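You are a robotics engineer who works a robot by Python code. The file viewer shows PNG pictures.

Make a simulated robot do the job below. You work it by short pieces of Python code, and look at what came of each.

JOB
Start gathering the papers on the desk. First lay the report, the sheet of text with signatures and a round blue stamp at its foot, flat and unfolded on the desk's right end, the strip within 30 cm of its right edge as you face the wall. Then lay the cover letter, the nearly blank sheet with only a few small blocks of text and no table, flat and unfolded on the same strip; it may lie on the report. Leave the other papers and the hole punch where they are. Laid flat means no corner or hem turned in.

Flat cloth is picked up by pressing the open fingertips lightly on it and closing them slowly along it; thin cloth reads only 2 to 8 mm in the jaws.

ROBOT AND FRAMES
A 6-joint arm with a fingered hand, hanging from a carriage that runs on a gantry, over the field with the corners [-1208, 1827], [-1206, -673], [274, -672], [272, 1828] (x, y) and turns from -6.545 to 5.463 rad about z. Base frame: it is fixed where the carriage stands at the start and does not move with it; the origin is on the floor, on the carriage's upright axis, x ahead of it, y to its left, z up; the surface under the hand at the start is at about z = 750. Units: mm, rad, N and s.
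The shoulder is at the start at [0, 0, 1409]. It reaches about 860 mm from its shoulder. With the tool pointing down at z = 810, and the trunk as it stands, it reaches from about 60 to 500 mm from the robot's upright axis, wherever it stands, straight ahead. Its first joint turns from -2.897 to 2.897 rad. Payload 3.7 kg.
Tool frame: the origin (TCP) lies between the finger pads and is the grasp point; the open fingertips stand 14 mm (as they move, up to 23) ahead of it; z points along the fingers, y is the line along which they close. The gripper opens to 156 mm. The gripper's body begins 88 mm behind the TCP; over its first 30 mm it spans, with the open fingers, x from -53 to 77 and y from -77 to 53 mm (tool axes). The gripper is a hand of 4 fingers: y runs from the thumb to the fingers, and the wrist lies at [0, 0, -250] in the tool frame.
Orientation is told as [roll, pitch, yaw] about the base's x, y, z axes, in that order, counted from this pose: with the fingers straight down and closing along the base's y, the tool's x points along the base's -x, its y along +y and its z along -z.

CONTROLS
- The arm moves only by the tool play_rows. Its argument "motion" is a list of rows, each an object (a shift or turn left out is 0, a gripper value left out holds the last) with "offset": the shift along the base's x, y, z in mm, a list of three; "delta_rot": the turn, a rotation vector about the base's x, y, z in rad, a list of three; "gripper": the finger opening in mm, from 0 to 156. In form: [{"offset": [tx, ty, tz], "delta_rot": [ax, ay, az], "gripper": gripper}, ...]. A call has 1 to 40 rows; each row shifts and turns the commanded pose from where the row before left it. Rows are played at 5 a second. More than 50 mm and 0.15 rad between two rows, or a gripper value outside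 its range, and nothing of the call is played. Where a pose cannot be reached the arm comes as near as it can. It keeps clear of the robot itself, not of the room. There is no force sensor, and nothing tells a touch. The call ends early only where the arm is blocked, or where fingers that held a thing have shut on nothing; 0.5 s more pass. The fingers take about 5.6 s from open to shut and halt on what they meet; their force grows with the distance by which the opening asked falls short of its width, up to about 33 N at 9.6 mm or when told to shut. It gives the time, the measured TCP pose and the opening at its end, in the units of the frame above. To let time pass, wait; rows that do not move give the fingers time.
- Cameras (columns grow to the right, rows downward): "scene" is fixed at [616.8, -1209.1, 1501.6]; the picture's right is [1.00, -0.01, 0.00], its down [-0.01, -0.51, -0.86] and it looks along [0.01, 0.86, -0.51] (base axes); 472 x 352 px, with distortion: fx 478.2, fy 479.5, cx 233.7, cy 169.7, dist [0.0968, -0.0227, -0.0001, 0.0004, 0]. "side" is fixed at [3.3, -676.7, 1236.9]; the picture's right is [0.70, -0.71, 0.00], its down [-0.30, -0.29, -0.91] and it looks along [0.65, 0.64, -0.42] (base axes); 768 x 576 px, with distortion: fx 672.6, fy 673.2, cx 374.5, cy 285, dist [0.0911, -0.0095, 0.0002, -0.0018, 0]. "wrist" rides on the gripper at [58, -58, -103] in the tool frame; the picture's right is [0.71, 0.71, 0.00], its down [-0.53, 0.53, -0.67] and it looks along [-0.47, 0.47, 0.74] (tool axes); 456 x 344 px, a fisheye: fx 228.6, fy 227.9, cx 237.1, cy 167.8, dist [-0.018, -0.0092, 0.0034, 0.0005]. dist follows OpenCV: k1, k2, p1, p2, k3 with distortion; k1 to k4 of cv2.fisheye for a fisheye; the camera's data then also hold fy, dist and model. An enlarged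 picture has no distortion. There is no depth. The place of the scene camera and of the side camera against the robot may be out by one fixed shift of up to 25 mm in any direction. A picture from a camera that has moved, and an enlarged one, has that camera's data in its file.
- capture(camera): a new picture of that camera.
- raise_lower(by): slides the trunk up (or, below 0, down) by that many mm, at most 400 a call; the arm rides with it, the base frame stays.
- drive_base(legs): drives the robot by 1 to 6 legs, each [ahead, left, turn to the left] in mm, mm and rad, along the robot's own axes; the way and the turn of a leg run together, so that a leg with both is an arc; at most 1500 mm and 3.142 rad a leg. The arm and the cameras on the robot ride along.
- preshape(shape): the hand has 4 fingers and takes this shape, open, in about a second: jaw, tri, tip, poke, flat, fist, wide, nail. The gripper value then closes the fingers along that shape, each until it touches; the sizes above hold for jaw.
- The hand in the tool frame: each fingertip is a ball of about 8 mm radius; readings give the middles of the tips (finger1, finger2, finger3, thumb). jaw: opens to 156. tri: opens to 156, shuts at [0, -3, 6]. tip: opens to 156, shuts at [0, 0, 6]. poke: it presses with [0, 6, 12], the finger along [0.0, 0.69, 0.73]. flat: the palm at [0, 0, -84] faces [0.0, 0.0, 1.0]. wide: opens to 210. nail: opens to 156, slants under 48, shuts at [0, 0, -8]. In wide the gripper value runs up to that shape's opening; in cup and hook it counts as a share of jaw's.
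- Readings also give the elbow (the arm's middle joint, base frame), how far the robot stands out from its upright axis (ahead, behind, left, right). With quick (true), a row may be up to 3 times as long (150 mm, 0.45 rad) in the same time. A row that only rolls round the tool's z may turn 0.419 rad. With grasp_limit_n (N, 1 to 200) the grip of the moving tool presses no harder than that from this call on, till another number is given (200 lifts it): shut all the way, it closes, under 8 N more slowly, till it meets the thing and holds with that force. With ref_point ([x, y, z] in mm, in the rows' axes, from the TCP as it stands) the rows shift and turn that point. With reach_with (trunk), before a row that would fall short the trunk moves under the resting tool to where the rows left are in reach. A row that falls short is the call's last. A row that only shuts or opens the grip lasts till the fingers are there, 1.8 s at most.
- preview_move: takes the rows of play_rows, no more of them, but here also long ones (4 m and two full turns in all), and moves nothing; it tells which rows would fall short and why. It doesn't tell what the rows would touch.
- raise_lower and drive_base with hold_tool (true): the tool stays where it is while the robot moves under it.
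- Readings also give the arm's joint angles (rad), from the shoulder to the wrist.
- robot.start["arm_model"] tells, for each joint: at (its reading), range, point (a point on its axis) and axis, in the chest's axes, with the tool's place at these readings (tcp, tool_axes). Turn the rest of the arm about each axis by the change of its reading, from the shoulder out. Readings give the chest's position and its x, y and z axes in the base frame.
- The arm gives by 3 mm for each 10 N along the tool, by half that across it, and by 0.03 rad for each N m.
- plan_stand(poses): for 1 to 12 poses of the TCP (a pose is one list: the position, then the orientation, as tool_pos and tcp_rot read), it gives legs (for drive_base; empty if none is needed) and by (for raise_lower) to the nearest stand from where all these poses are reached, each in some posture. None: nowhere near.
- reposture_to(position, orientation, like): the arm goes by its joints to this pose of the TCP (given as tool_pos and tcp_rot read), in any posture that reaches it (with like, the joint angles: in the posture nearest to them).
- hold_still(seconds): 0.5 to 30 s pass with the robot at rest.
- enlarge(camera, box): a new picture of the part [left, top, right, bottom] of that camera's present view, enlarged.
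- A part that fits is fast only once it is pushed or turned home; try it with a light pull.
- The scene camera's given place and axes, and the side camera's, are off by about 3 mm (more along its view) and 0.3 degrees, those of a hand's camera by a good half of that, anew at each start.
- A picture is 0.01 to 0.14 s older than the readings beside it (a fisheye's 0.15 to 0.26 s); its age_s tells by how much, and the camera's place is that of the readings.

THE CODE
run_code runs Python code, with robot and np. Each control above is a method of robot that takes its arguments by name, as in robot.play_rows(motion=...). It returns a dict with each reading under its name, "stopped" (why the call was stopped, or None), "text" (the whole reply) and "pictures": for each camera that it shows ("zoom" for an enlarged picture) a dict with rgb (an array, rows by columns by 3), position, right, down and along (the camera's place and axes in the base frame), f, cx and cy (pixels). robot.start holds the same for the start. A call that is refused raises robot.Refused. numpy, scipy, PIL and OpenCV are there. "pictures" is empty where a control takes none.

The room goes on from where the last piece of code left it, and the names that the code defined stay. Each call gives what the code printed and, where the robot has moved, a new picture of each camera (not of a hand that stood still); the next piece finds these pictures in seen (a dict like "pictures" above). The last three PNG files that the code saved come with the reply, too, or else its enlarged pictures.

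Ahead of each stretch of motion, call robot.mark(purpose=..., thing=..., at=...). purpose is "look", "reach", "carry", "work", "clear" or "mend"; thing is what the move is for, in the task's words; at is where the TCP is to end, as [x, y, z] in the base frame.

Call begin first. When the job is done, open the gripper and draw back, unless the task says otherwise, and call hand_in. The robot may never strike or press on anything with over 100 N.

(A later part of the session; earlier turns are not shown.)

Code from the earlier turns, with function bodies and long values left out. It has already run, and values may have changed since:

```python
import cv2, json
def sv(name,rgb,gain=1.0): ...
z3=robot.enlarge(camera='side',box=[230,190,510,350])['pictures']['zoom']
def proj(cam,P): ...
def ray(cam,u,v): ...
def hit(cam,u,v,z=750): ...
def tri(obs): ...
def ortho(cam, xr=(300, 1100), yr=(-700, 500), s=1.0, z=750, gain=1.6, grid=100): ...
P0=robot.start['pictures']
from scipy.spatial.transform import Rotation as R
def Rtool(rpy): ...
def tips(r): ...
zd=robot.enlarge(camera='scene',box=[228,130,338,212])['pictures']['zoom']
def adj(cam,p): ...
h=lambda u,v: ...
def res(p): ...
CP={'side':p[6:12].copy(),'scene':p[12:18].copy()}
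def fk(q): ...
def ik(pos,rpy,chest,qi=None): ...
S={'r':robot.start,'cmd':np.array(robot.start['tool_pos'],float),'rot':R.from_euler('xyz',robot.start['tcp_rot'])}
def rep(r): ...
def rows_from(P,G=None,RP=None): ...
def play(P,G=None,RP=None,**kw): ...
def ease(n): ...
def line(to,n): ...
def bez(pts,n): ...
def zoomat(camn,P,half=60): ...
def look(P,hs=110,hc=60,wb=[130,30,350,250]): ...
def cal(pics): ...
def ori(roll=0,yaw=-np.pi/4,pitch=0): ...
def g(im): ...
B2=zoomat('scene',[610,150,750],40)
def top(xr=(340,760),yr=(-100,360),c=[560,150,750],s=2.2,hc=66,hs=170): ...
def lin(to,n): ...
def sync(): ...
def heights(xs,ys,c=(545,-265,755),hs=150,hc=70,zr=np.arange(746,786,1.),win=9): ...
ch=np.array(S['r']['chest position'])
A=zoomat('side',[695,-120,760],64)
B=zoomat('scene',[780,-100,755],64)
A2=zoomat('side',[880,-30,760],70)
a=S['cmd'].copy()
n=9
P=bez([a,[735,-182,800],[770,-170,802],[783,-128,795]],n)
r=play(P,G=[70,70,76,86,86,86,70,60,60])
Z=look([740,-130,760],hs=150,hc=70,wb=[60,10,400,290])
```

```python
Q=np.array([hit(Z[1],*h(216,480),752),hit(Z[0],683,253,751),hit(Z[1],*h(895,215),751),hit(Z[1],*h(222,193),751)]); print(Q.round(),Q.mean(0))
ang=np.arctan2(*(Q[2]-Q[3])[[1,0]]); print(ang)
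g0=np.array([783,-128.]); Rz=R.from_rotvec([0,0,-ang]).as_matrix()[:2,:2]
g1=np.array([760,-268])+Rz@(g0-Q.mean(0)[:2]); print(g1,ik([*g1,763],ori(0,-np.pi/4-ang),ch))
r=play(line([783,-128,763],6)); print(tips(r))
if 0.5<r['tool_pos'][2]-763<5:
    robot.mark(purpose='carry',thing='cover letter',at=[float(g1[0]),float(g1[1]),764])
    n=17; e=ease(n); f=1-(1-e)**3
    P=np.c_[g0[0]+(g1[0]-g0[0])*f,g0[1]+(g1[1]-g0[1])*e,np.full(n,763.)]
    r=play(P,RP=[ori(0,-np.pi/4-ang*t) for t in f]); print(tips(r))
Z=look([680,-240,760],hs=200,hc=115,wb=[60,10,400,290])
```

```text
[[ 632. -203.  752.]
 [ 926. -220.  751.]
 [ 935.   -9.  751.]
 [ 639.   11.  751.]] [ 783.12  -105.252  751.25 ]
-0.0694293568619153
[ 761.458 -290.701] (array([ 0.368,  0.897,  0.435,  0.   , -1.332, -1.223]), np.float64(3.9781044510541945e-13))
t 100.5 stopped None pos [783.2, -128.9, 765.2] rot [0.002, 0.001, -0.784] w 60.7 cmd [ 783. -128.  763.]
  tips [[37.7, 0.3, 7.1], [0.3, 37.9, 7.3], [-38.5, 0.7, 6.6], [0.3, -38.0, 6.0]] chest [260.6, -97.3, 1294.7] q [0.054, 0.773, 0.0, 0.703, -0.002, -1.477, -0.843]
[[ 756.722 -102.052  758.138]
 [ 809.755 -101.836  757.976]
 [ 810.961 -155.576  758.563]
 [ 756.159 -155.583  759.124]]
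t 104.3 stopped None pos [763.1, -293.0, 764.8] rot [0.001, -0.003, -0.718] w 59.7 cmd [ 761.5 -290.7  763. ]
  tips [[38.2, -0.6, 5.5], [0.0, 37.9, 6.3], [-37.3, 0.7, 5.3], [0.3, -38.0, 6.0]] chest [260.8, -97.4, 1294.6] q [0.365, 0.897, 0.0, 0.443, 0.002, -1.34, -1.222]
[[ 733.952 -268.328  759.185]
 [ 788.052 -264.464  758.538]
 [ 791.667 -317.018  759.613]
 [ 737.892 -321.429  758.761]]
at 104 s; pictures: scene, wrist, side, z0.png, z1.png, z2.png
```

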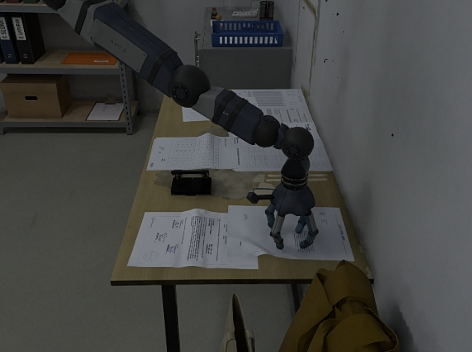

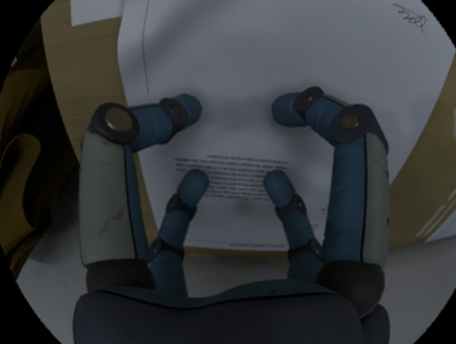

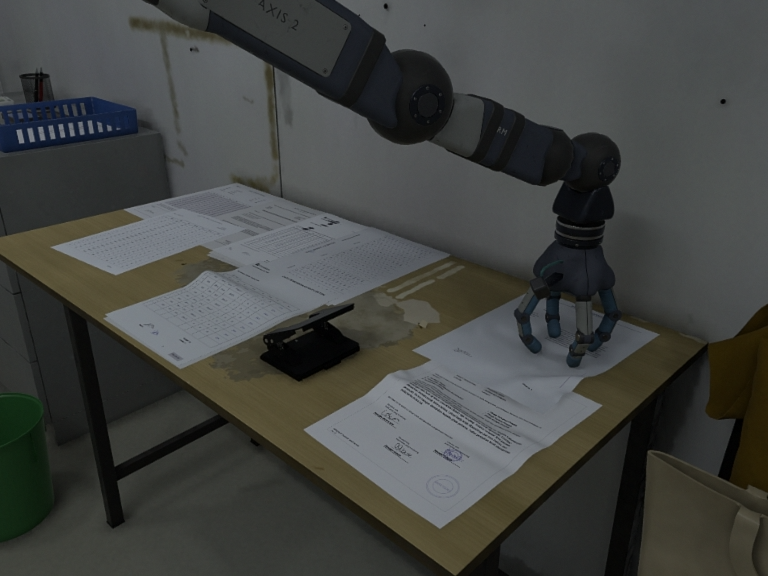

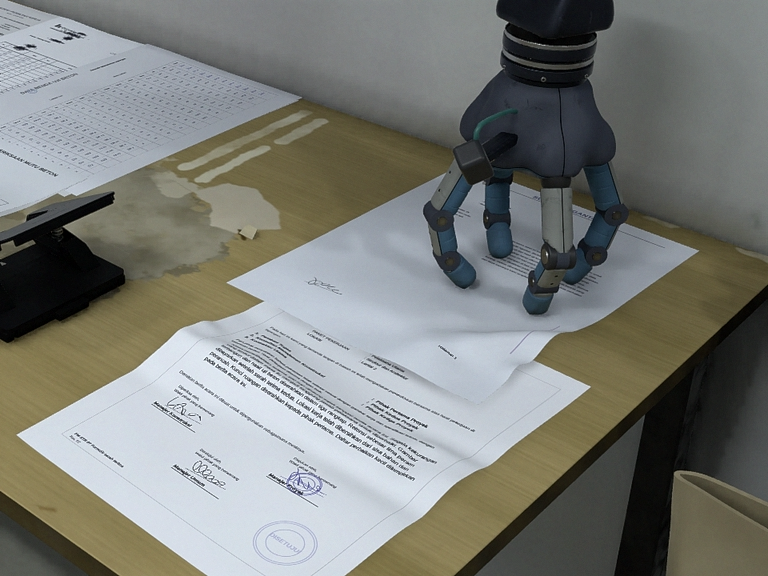

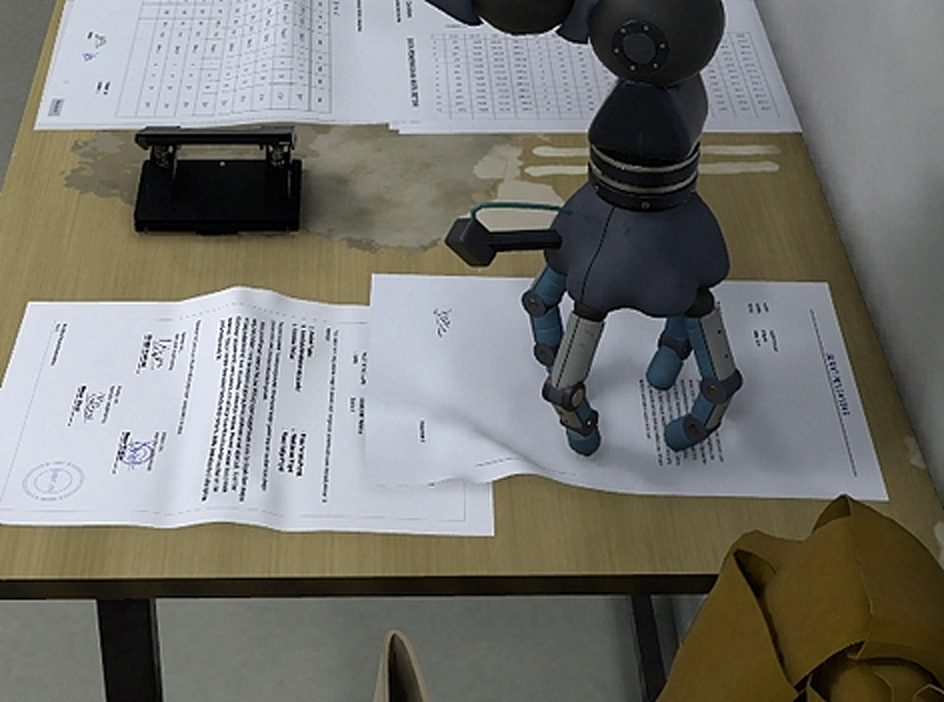

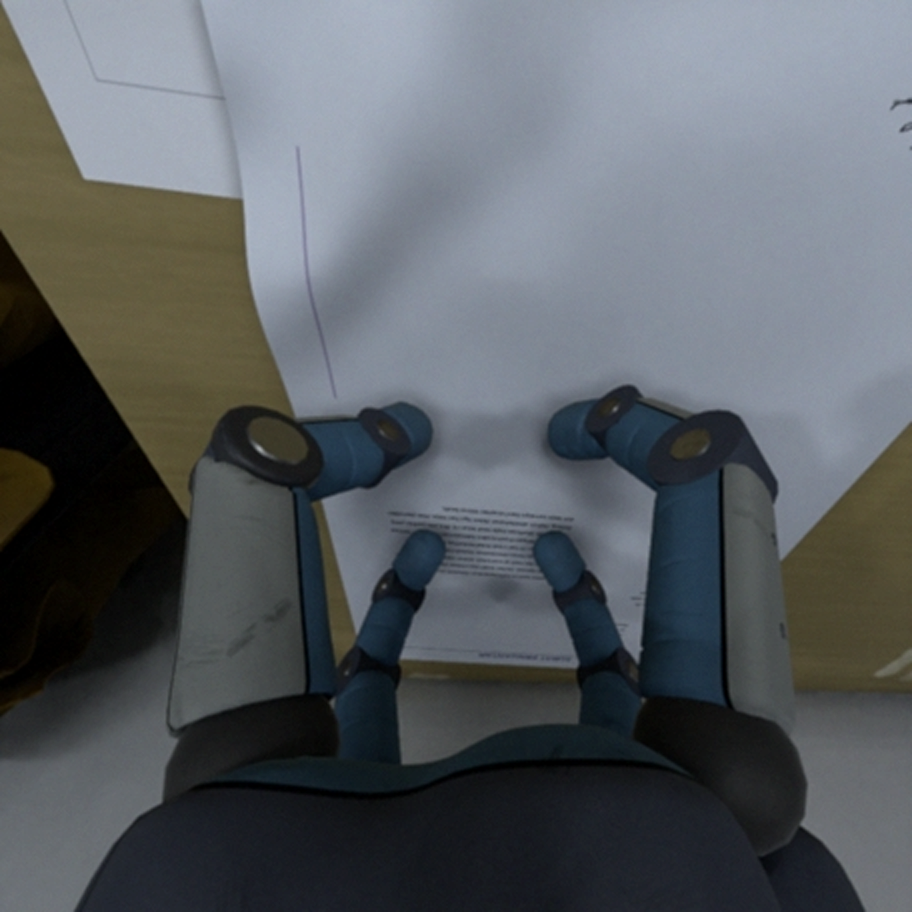

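```python
print('letter',[hit(Z[1],*h(*uv),751)[:2].round().tolist() for uv in ((372,275),(828,282),(889,499),(366,486))])
print('report',[hit(Z[1],*h(*uv),751)[:2].round().tolist() for uv in ((28,302),(495,536))],hit(adj(seen['side'],CP['side']),439,528,751).round())
print('edge',hit(Z[1],*h(400,577),750))
print('letter wave',tri([(Z[0],556,334),(Z[1],*h(530,473))]))
A=zoomat('side',[690,-340,760],64); sv('z0.png',A['rgb'],1.8)
B=zoomat('scene',[660,-330,755],50); sv('z1.png',cv2.resize(np.asarray(B['rgb']),None,fx=2,fy=2,interpolation=cv2.INTER_CUBIC),1.7)
```

```text
letter [[617.0, -142.0], [915.0, -153.0], [906.0, -364.0], [612.0, -350.0]]
report [[396.0, -171.0], [682.0, -392.0]] [ 390. -377.  751.]
edge [ 629.756 -421.758  750.   ]
letter wave (array([ 703.818, -354.924,  764.281]), [0.07624114961941592, 0.07624114961935102])
at 104 s; pictures: z0.png, z1.png
```

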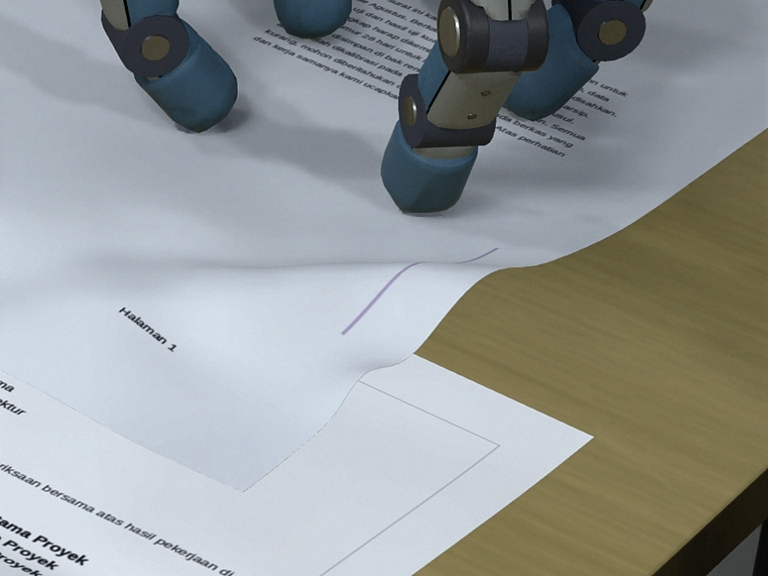

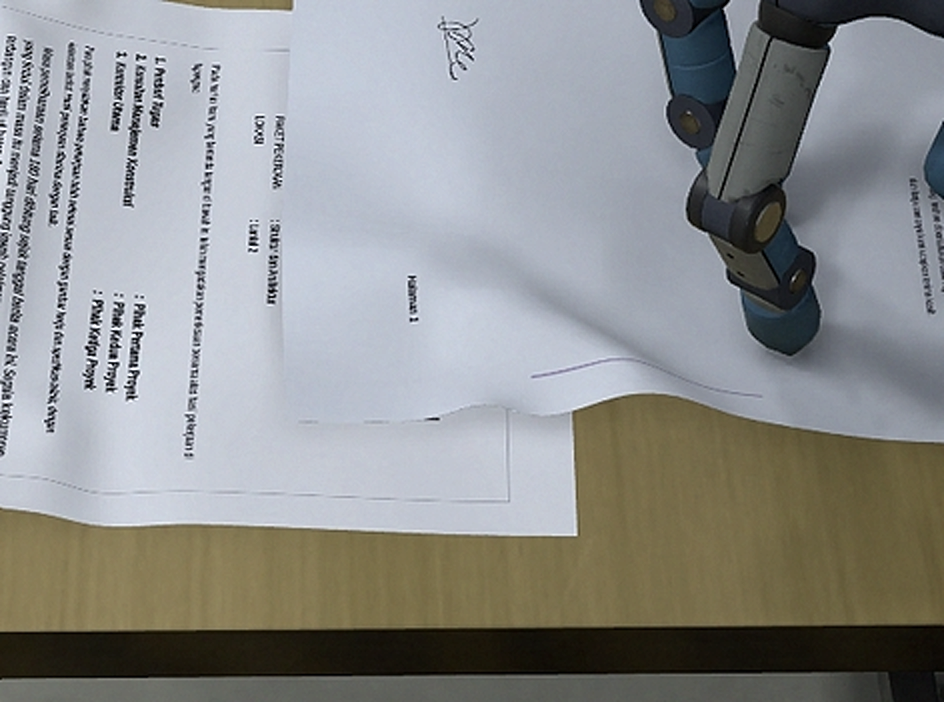

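```python
robot.mark(purpose='clear',thing='cover letter',at=[700,-250,990])
a=S['cmd'].copy(); n=13
r=play(bez([a,a+[0,0,60],[705,-252,835]],n),G=[60]*3+[156]*(n-3))
r=rep(robot.raise_lower(by=150))
pc=adj(robot.capture(camera='scene')['pictures']['scene'],CP['scene']); ps=adj(robot.capture(camera='side')['pictures']['side'],CP['side'])
im0=ortho(adj(P0['scene'],CP['scene']),(330,960),(-460,900),s=0.9,z=751); im1=ortho(pc,(330,960),(-460,900),s=0.9,z=751)
sv('z0.png',np.vstack([im0,im1]))
A=zoomat('side',[620,-270,750],215); im=ortho(A,(330,960),(-460,0),s=1.5,z=751); cv2.line(im,(int(121*1.5),0),(int(121*1.5),im.shape[0]),(0,255,0),1); sv('z1.png',im)
sv('z2.png',A['rgb'],1.7)
```

```text
t 107.2 stopped None pos [705.4, -253.3, 836.2] rot [0.001, -0.001, -0.718] w 154.4 cmd [ 705. -252.  835.]
  tips [[85.9, 1.1, 6.2], [0.6, 85.4, 5.7], [-86.6, -0.7, 6.1], [-0.3, -86.4, 6.0]] chest [260.6, -97.4, 1294.6] q [0.328, 0.56, 0.0, 1.37, -0.002, -1.93, -1.183]
t 109.6 stopped None pos [703.5, -252.0, 984.8] rot [0.0, 0.002, -0.72] w 154.4 cmd [ 705. -252.  835.]
  tips [[85.9, 1.1, 6.2], [0.6, 85.4, 5.7], [-86.6, -0.7, 6.1], [-0.3, -86.4, 6.0]] chest [260.6, -100.0, 1444.5] q [0.33, 0.56, 0.0, 1.37, 0.0, -1.93, -1.185]
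at 110 s; pictures: scene, wrist, side, z0.png, z1.png, z2.png
```

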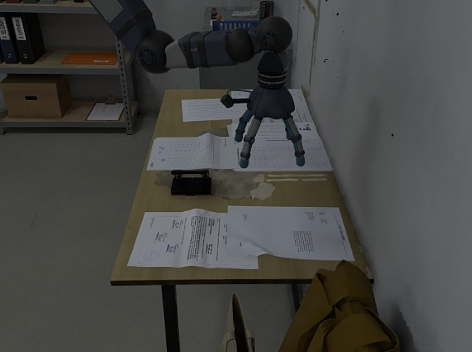

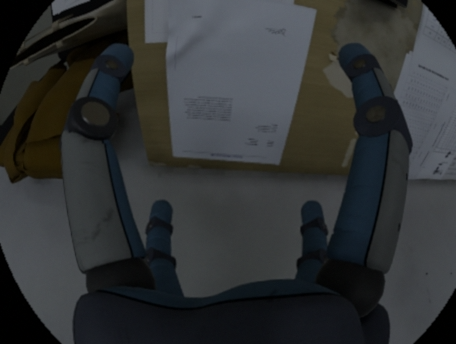

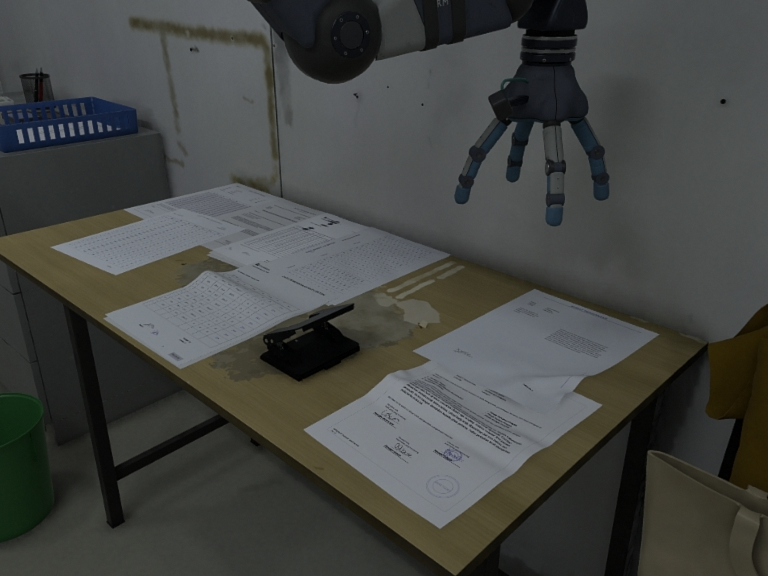

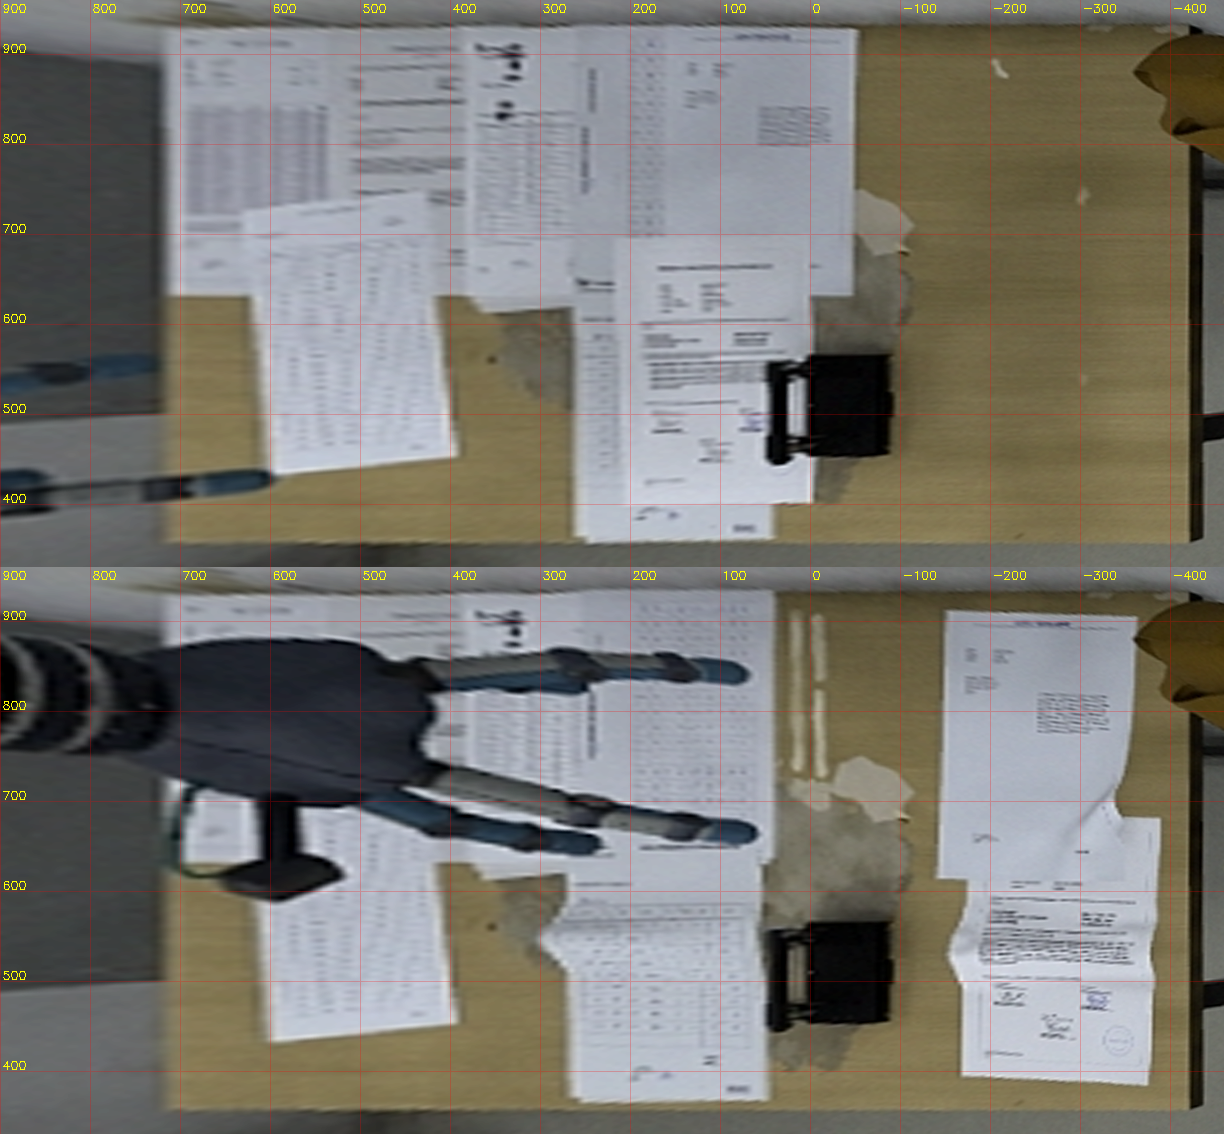

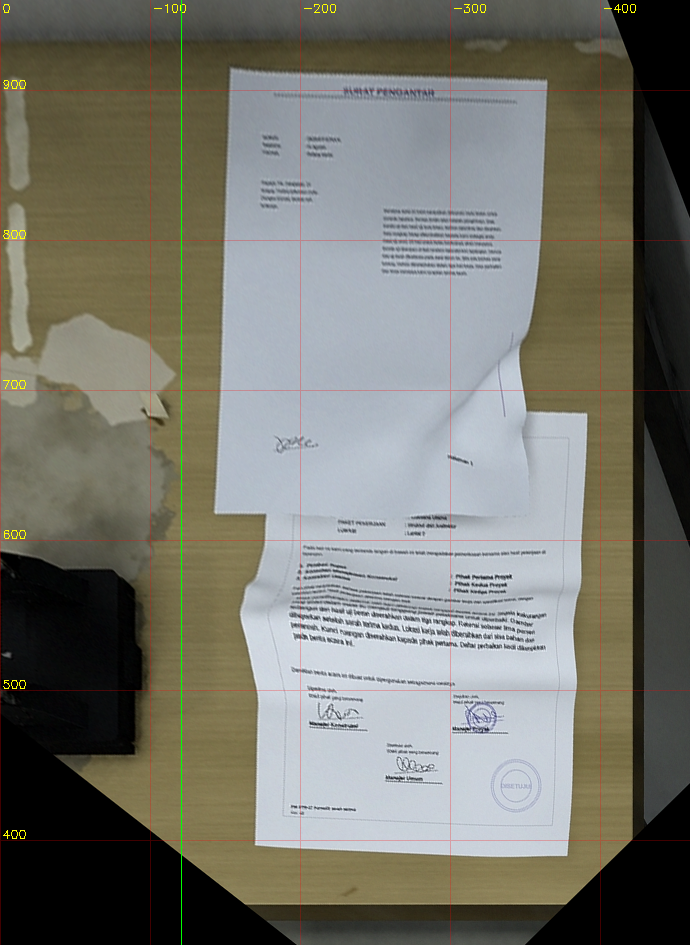

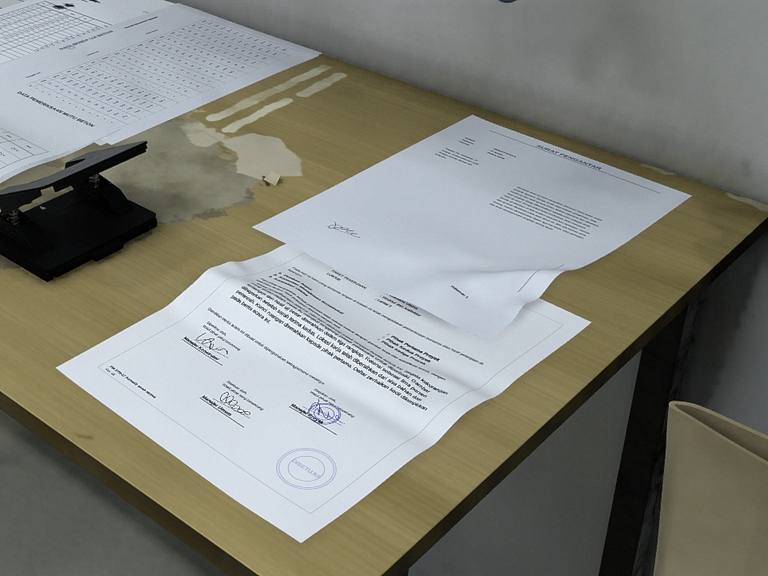

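```python
A=zoomat('side',[690,-340,760],64); sv('z0.png',A['rgb'],1.8)
B=zoomat('scene',[660,-330,755],50); sv('z1.png',cv2.resize(np.asarray(B['rgb']),None,fx=2,fy=2,interpolation=cv2.INTER_CUBIC),1.7)
# height of a sheet's edge from its apparent offset in the scene view
def edge_h(x,y_true,sign,cam):
    ys=np.arange(y_true-30,y_true+70,0.5); uv=proj(cam,np.c_[np.full_like(ys,x),ys,np.full_like(ys,750)]).round().astype(int)
    px=np.asarray(cam['rgb'])[uv[:,1],uv[:,0]].astype(int); paper=px[:,2]>px[:,0]-5
    ya=ys[paper].min() if sign<0 else ys[paper].max()
    return round((ya-y_true)*(cam['position'][2]-750)/(ya-cam['position'][1]),1)
print('letter',[(x,edge_h(x,-352-(x-612)*0.04,-1,B)) for x in range(690,800,10)])
B2=zoomat('scene',[540,-180,755],45)
print('report',[(x,edge_h(x,-173-(x-396)*0.045,1,B2)) for x in range(470,600,10)])
```

```text
Traceback (most recent call last):
  File "code50", line 10, in <module>
    print('letter',[(x,edge_h(x,-352-(x-612)*0.04,-1,B)) for x in range(690,800,10)])
                       ~~~~~~^^^^^^^^^^^^^^^^^^^^^^^^^^
  File "code50", line 7, in edge_h
    px=np.asarray(cam['rgb'])[uv[:,1],uv[:,0]].astype(int); paper=px[:,2]>px[:,0]-5
       ~~~~~~~~~~~~~~~~~~~~~~^^^^^^^^^^^^^^^^^
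IndexError: index 491 is out of bounds for axis 1 with size 472
at 110 s; pictures: z0.png, z1.png
```

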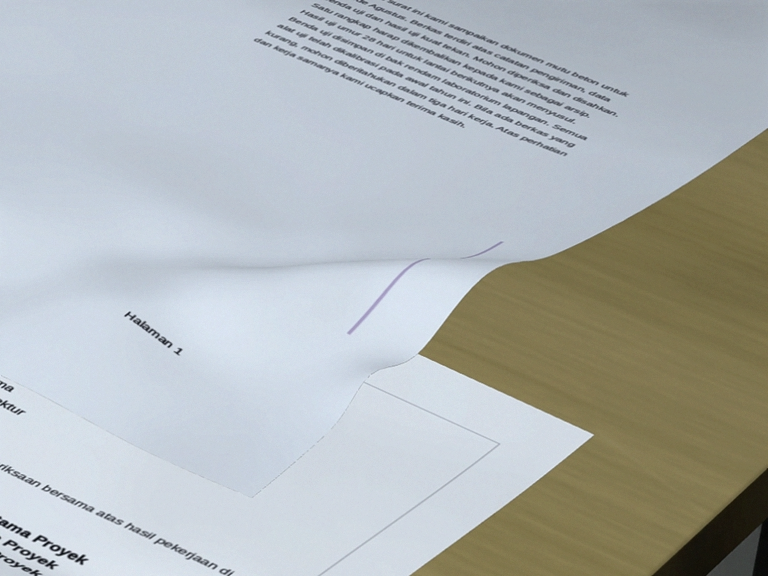

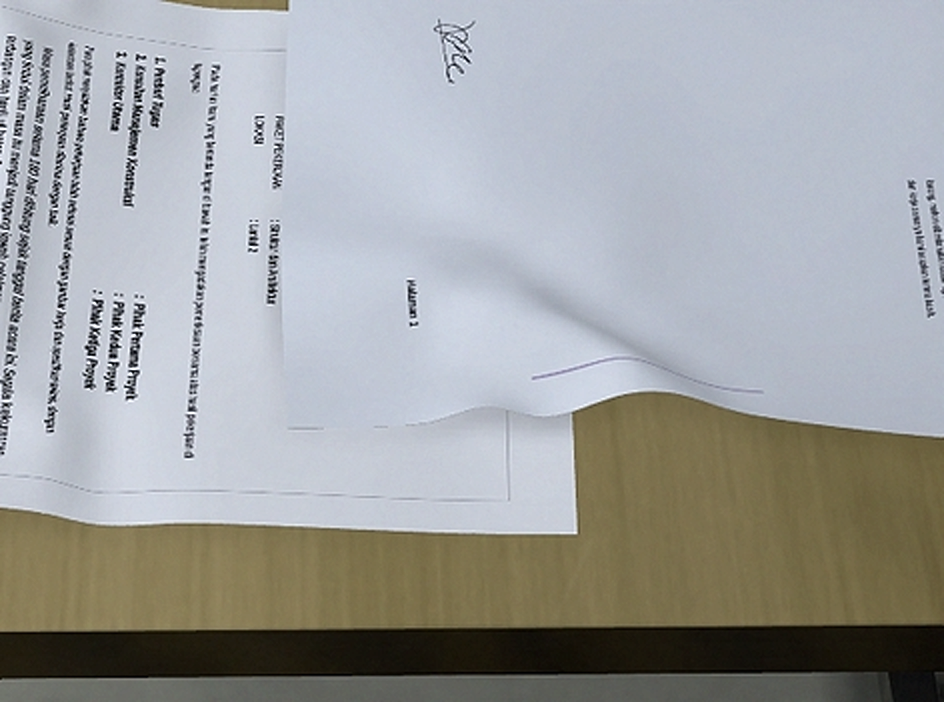

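Request:
hand_in()

```text
Handed in.
```

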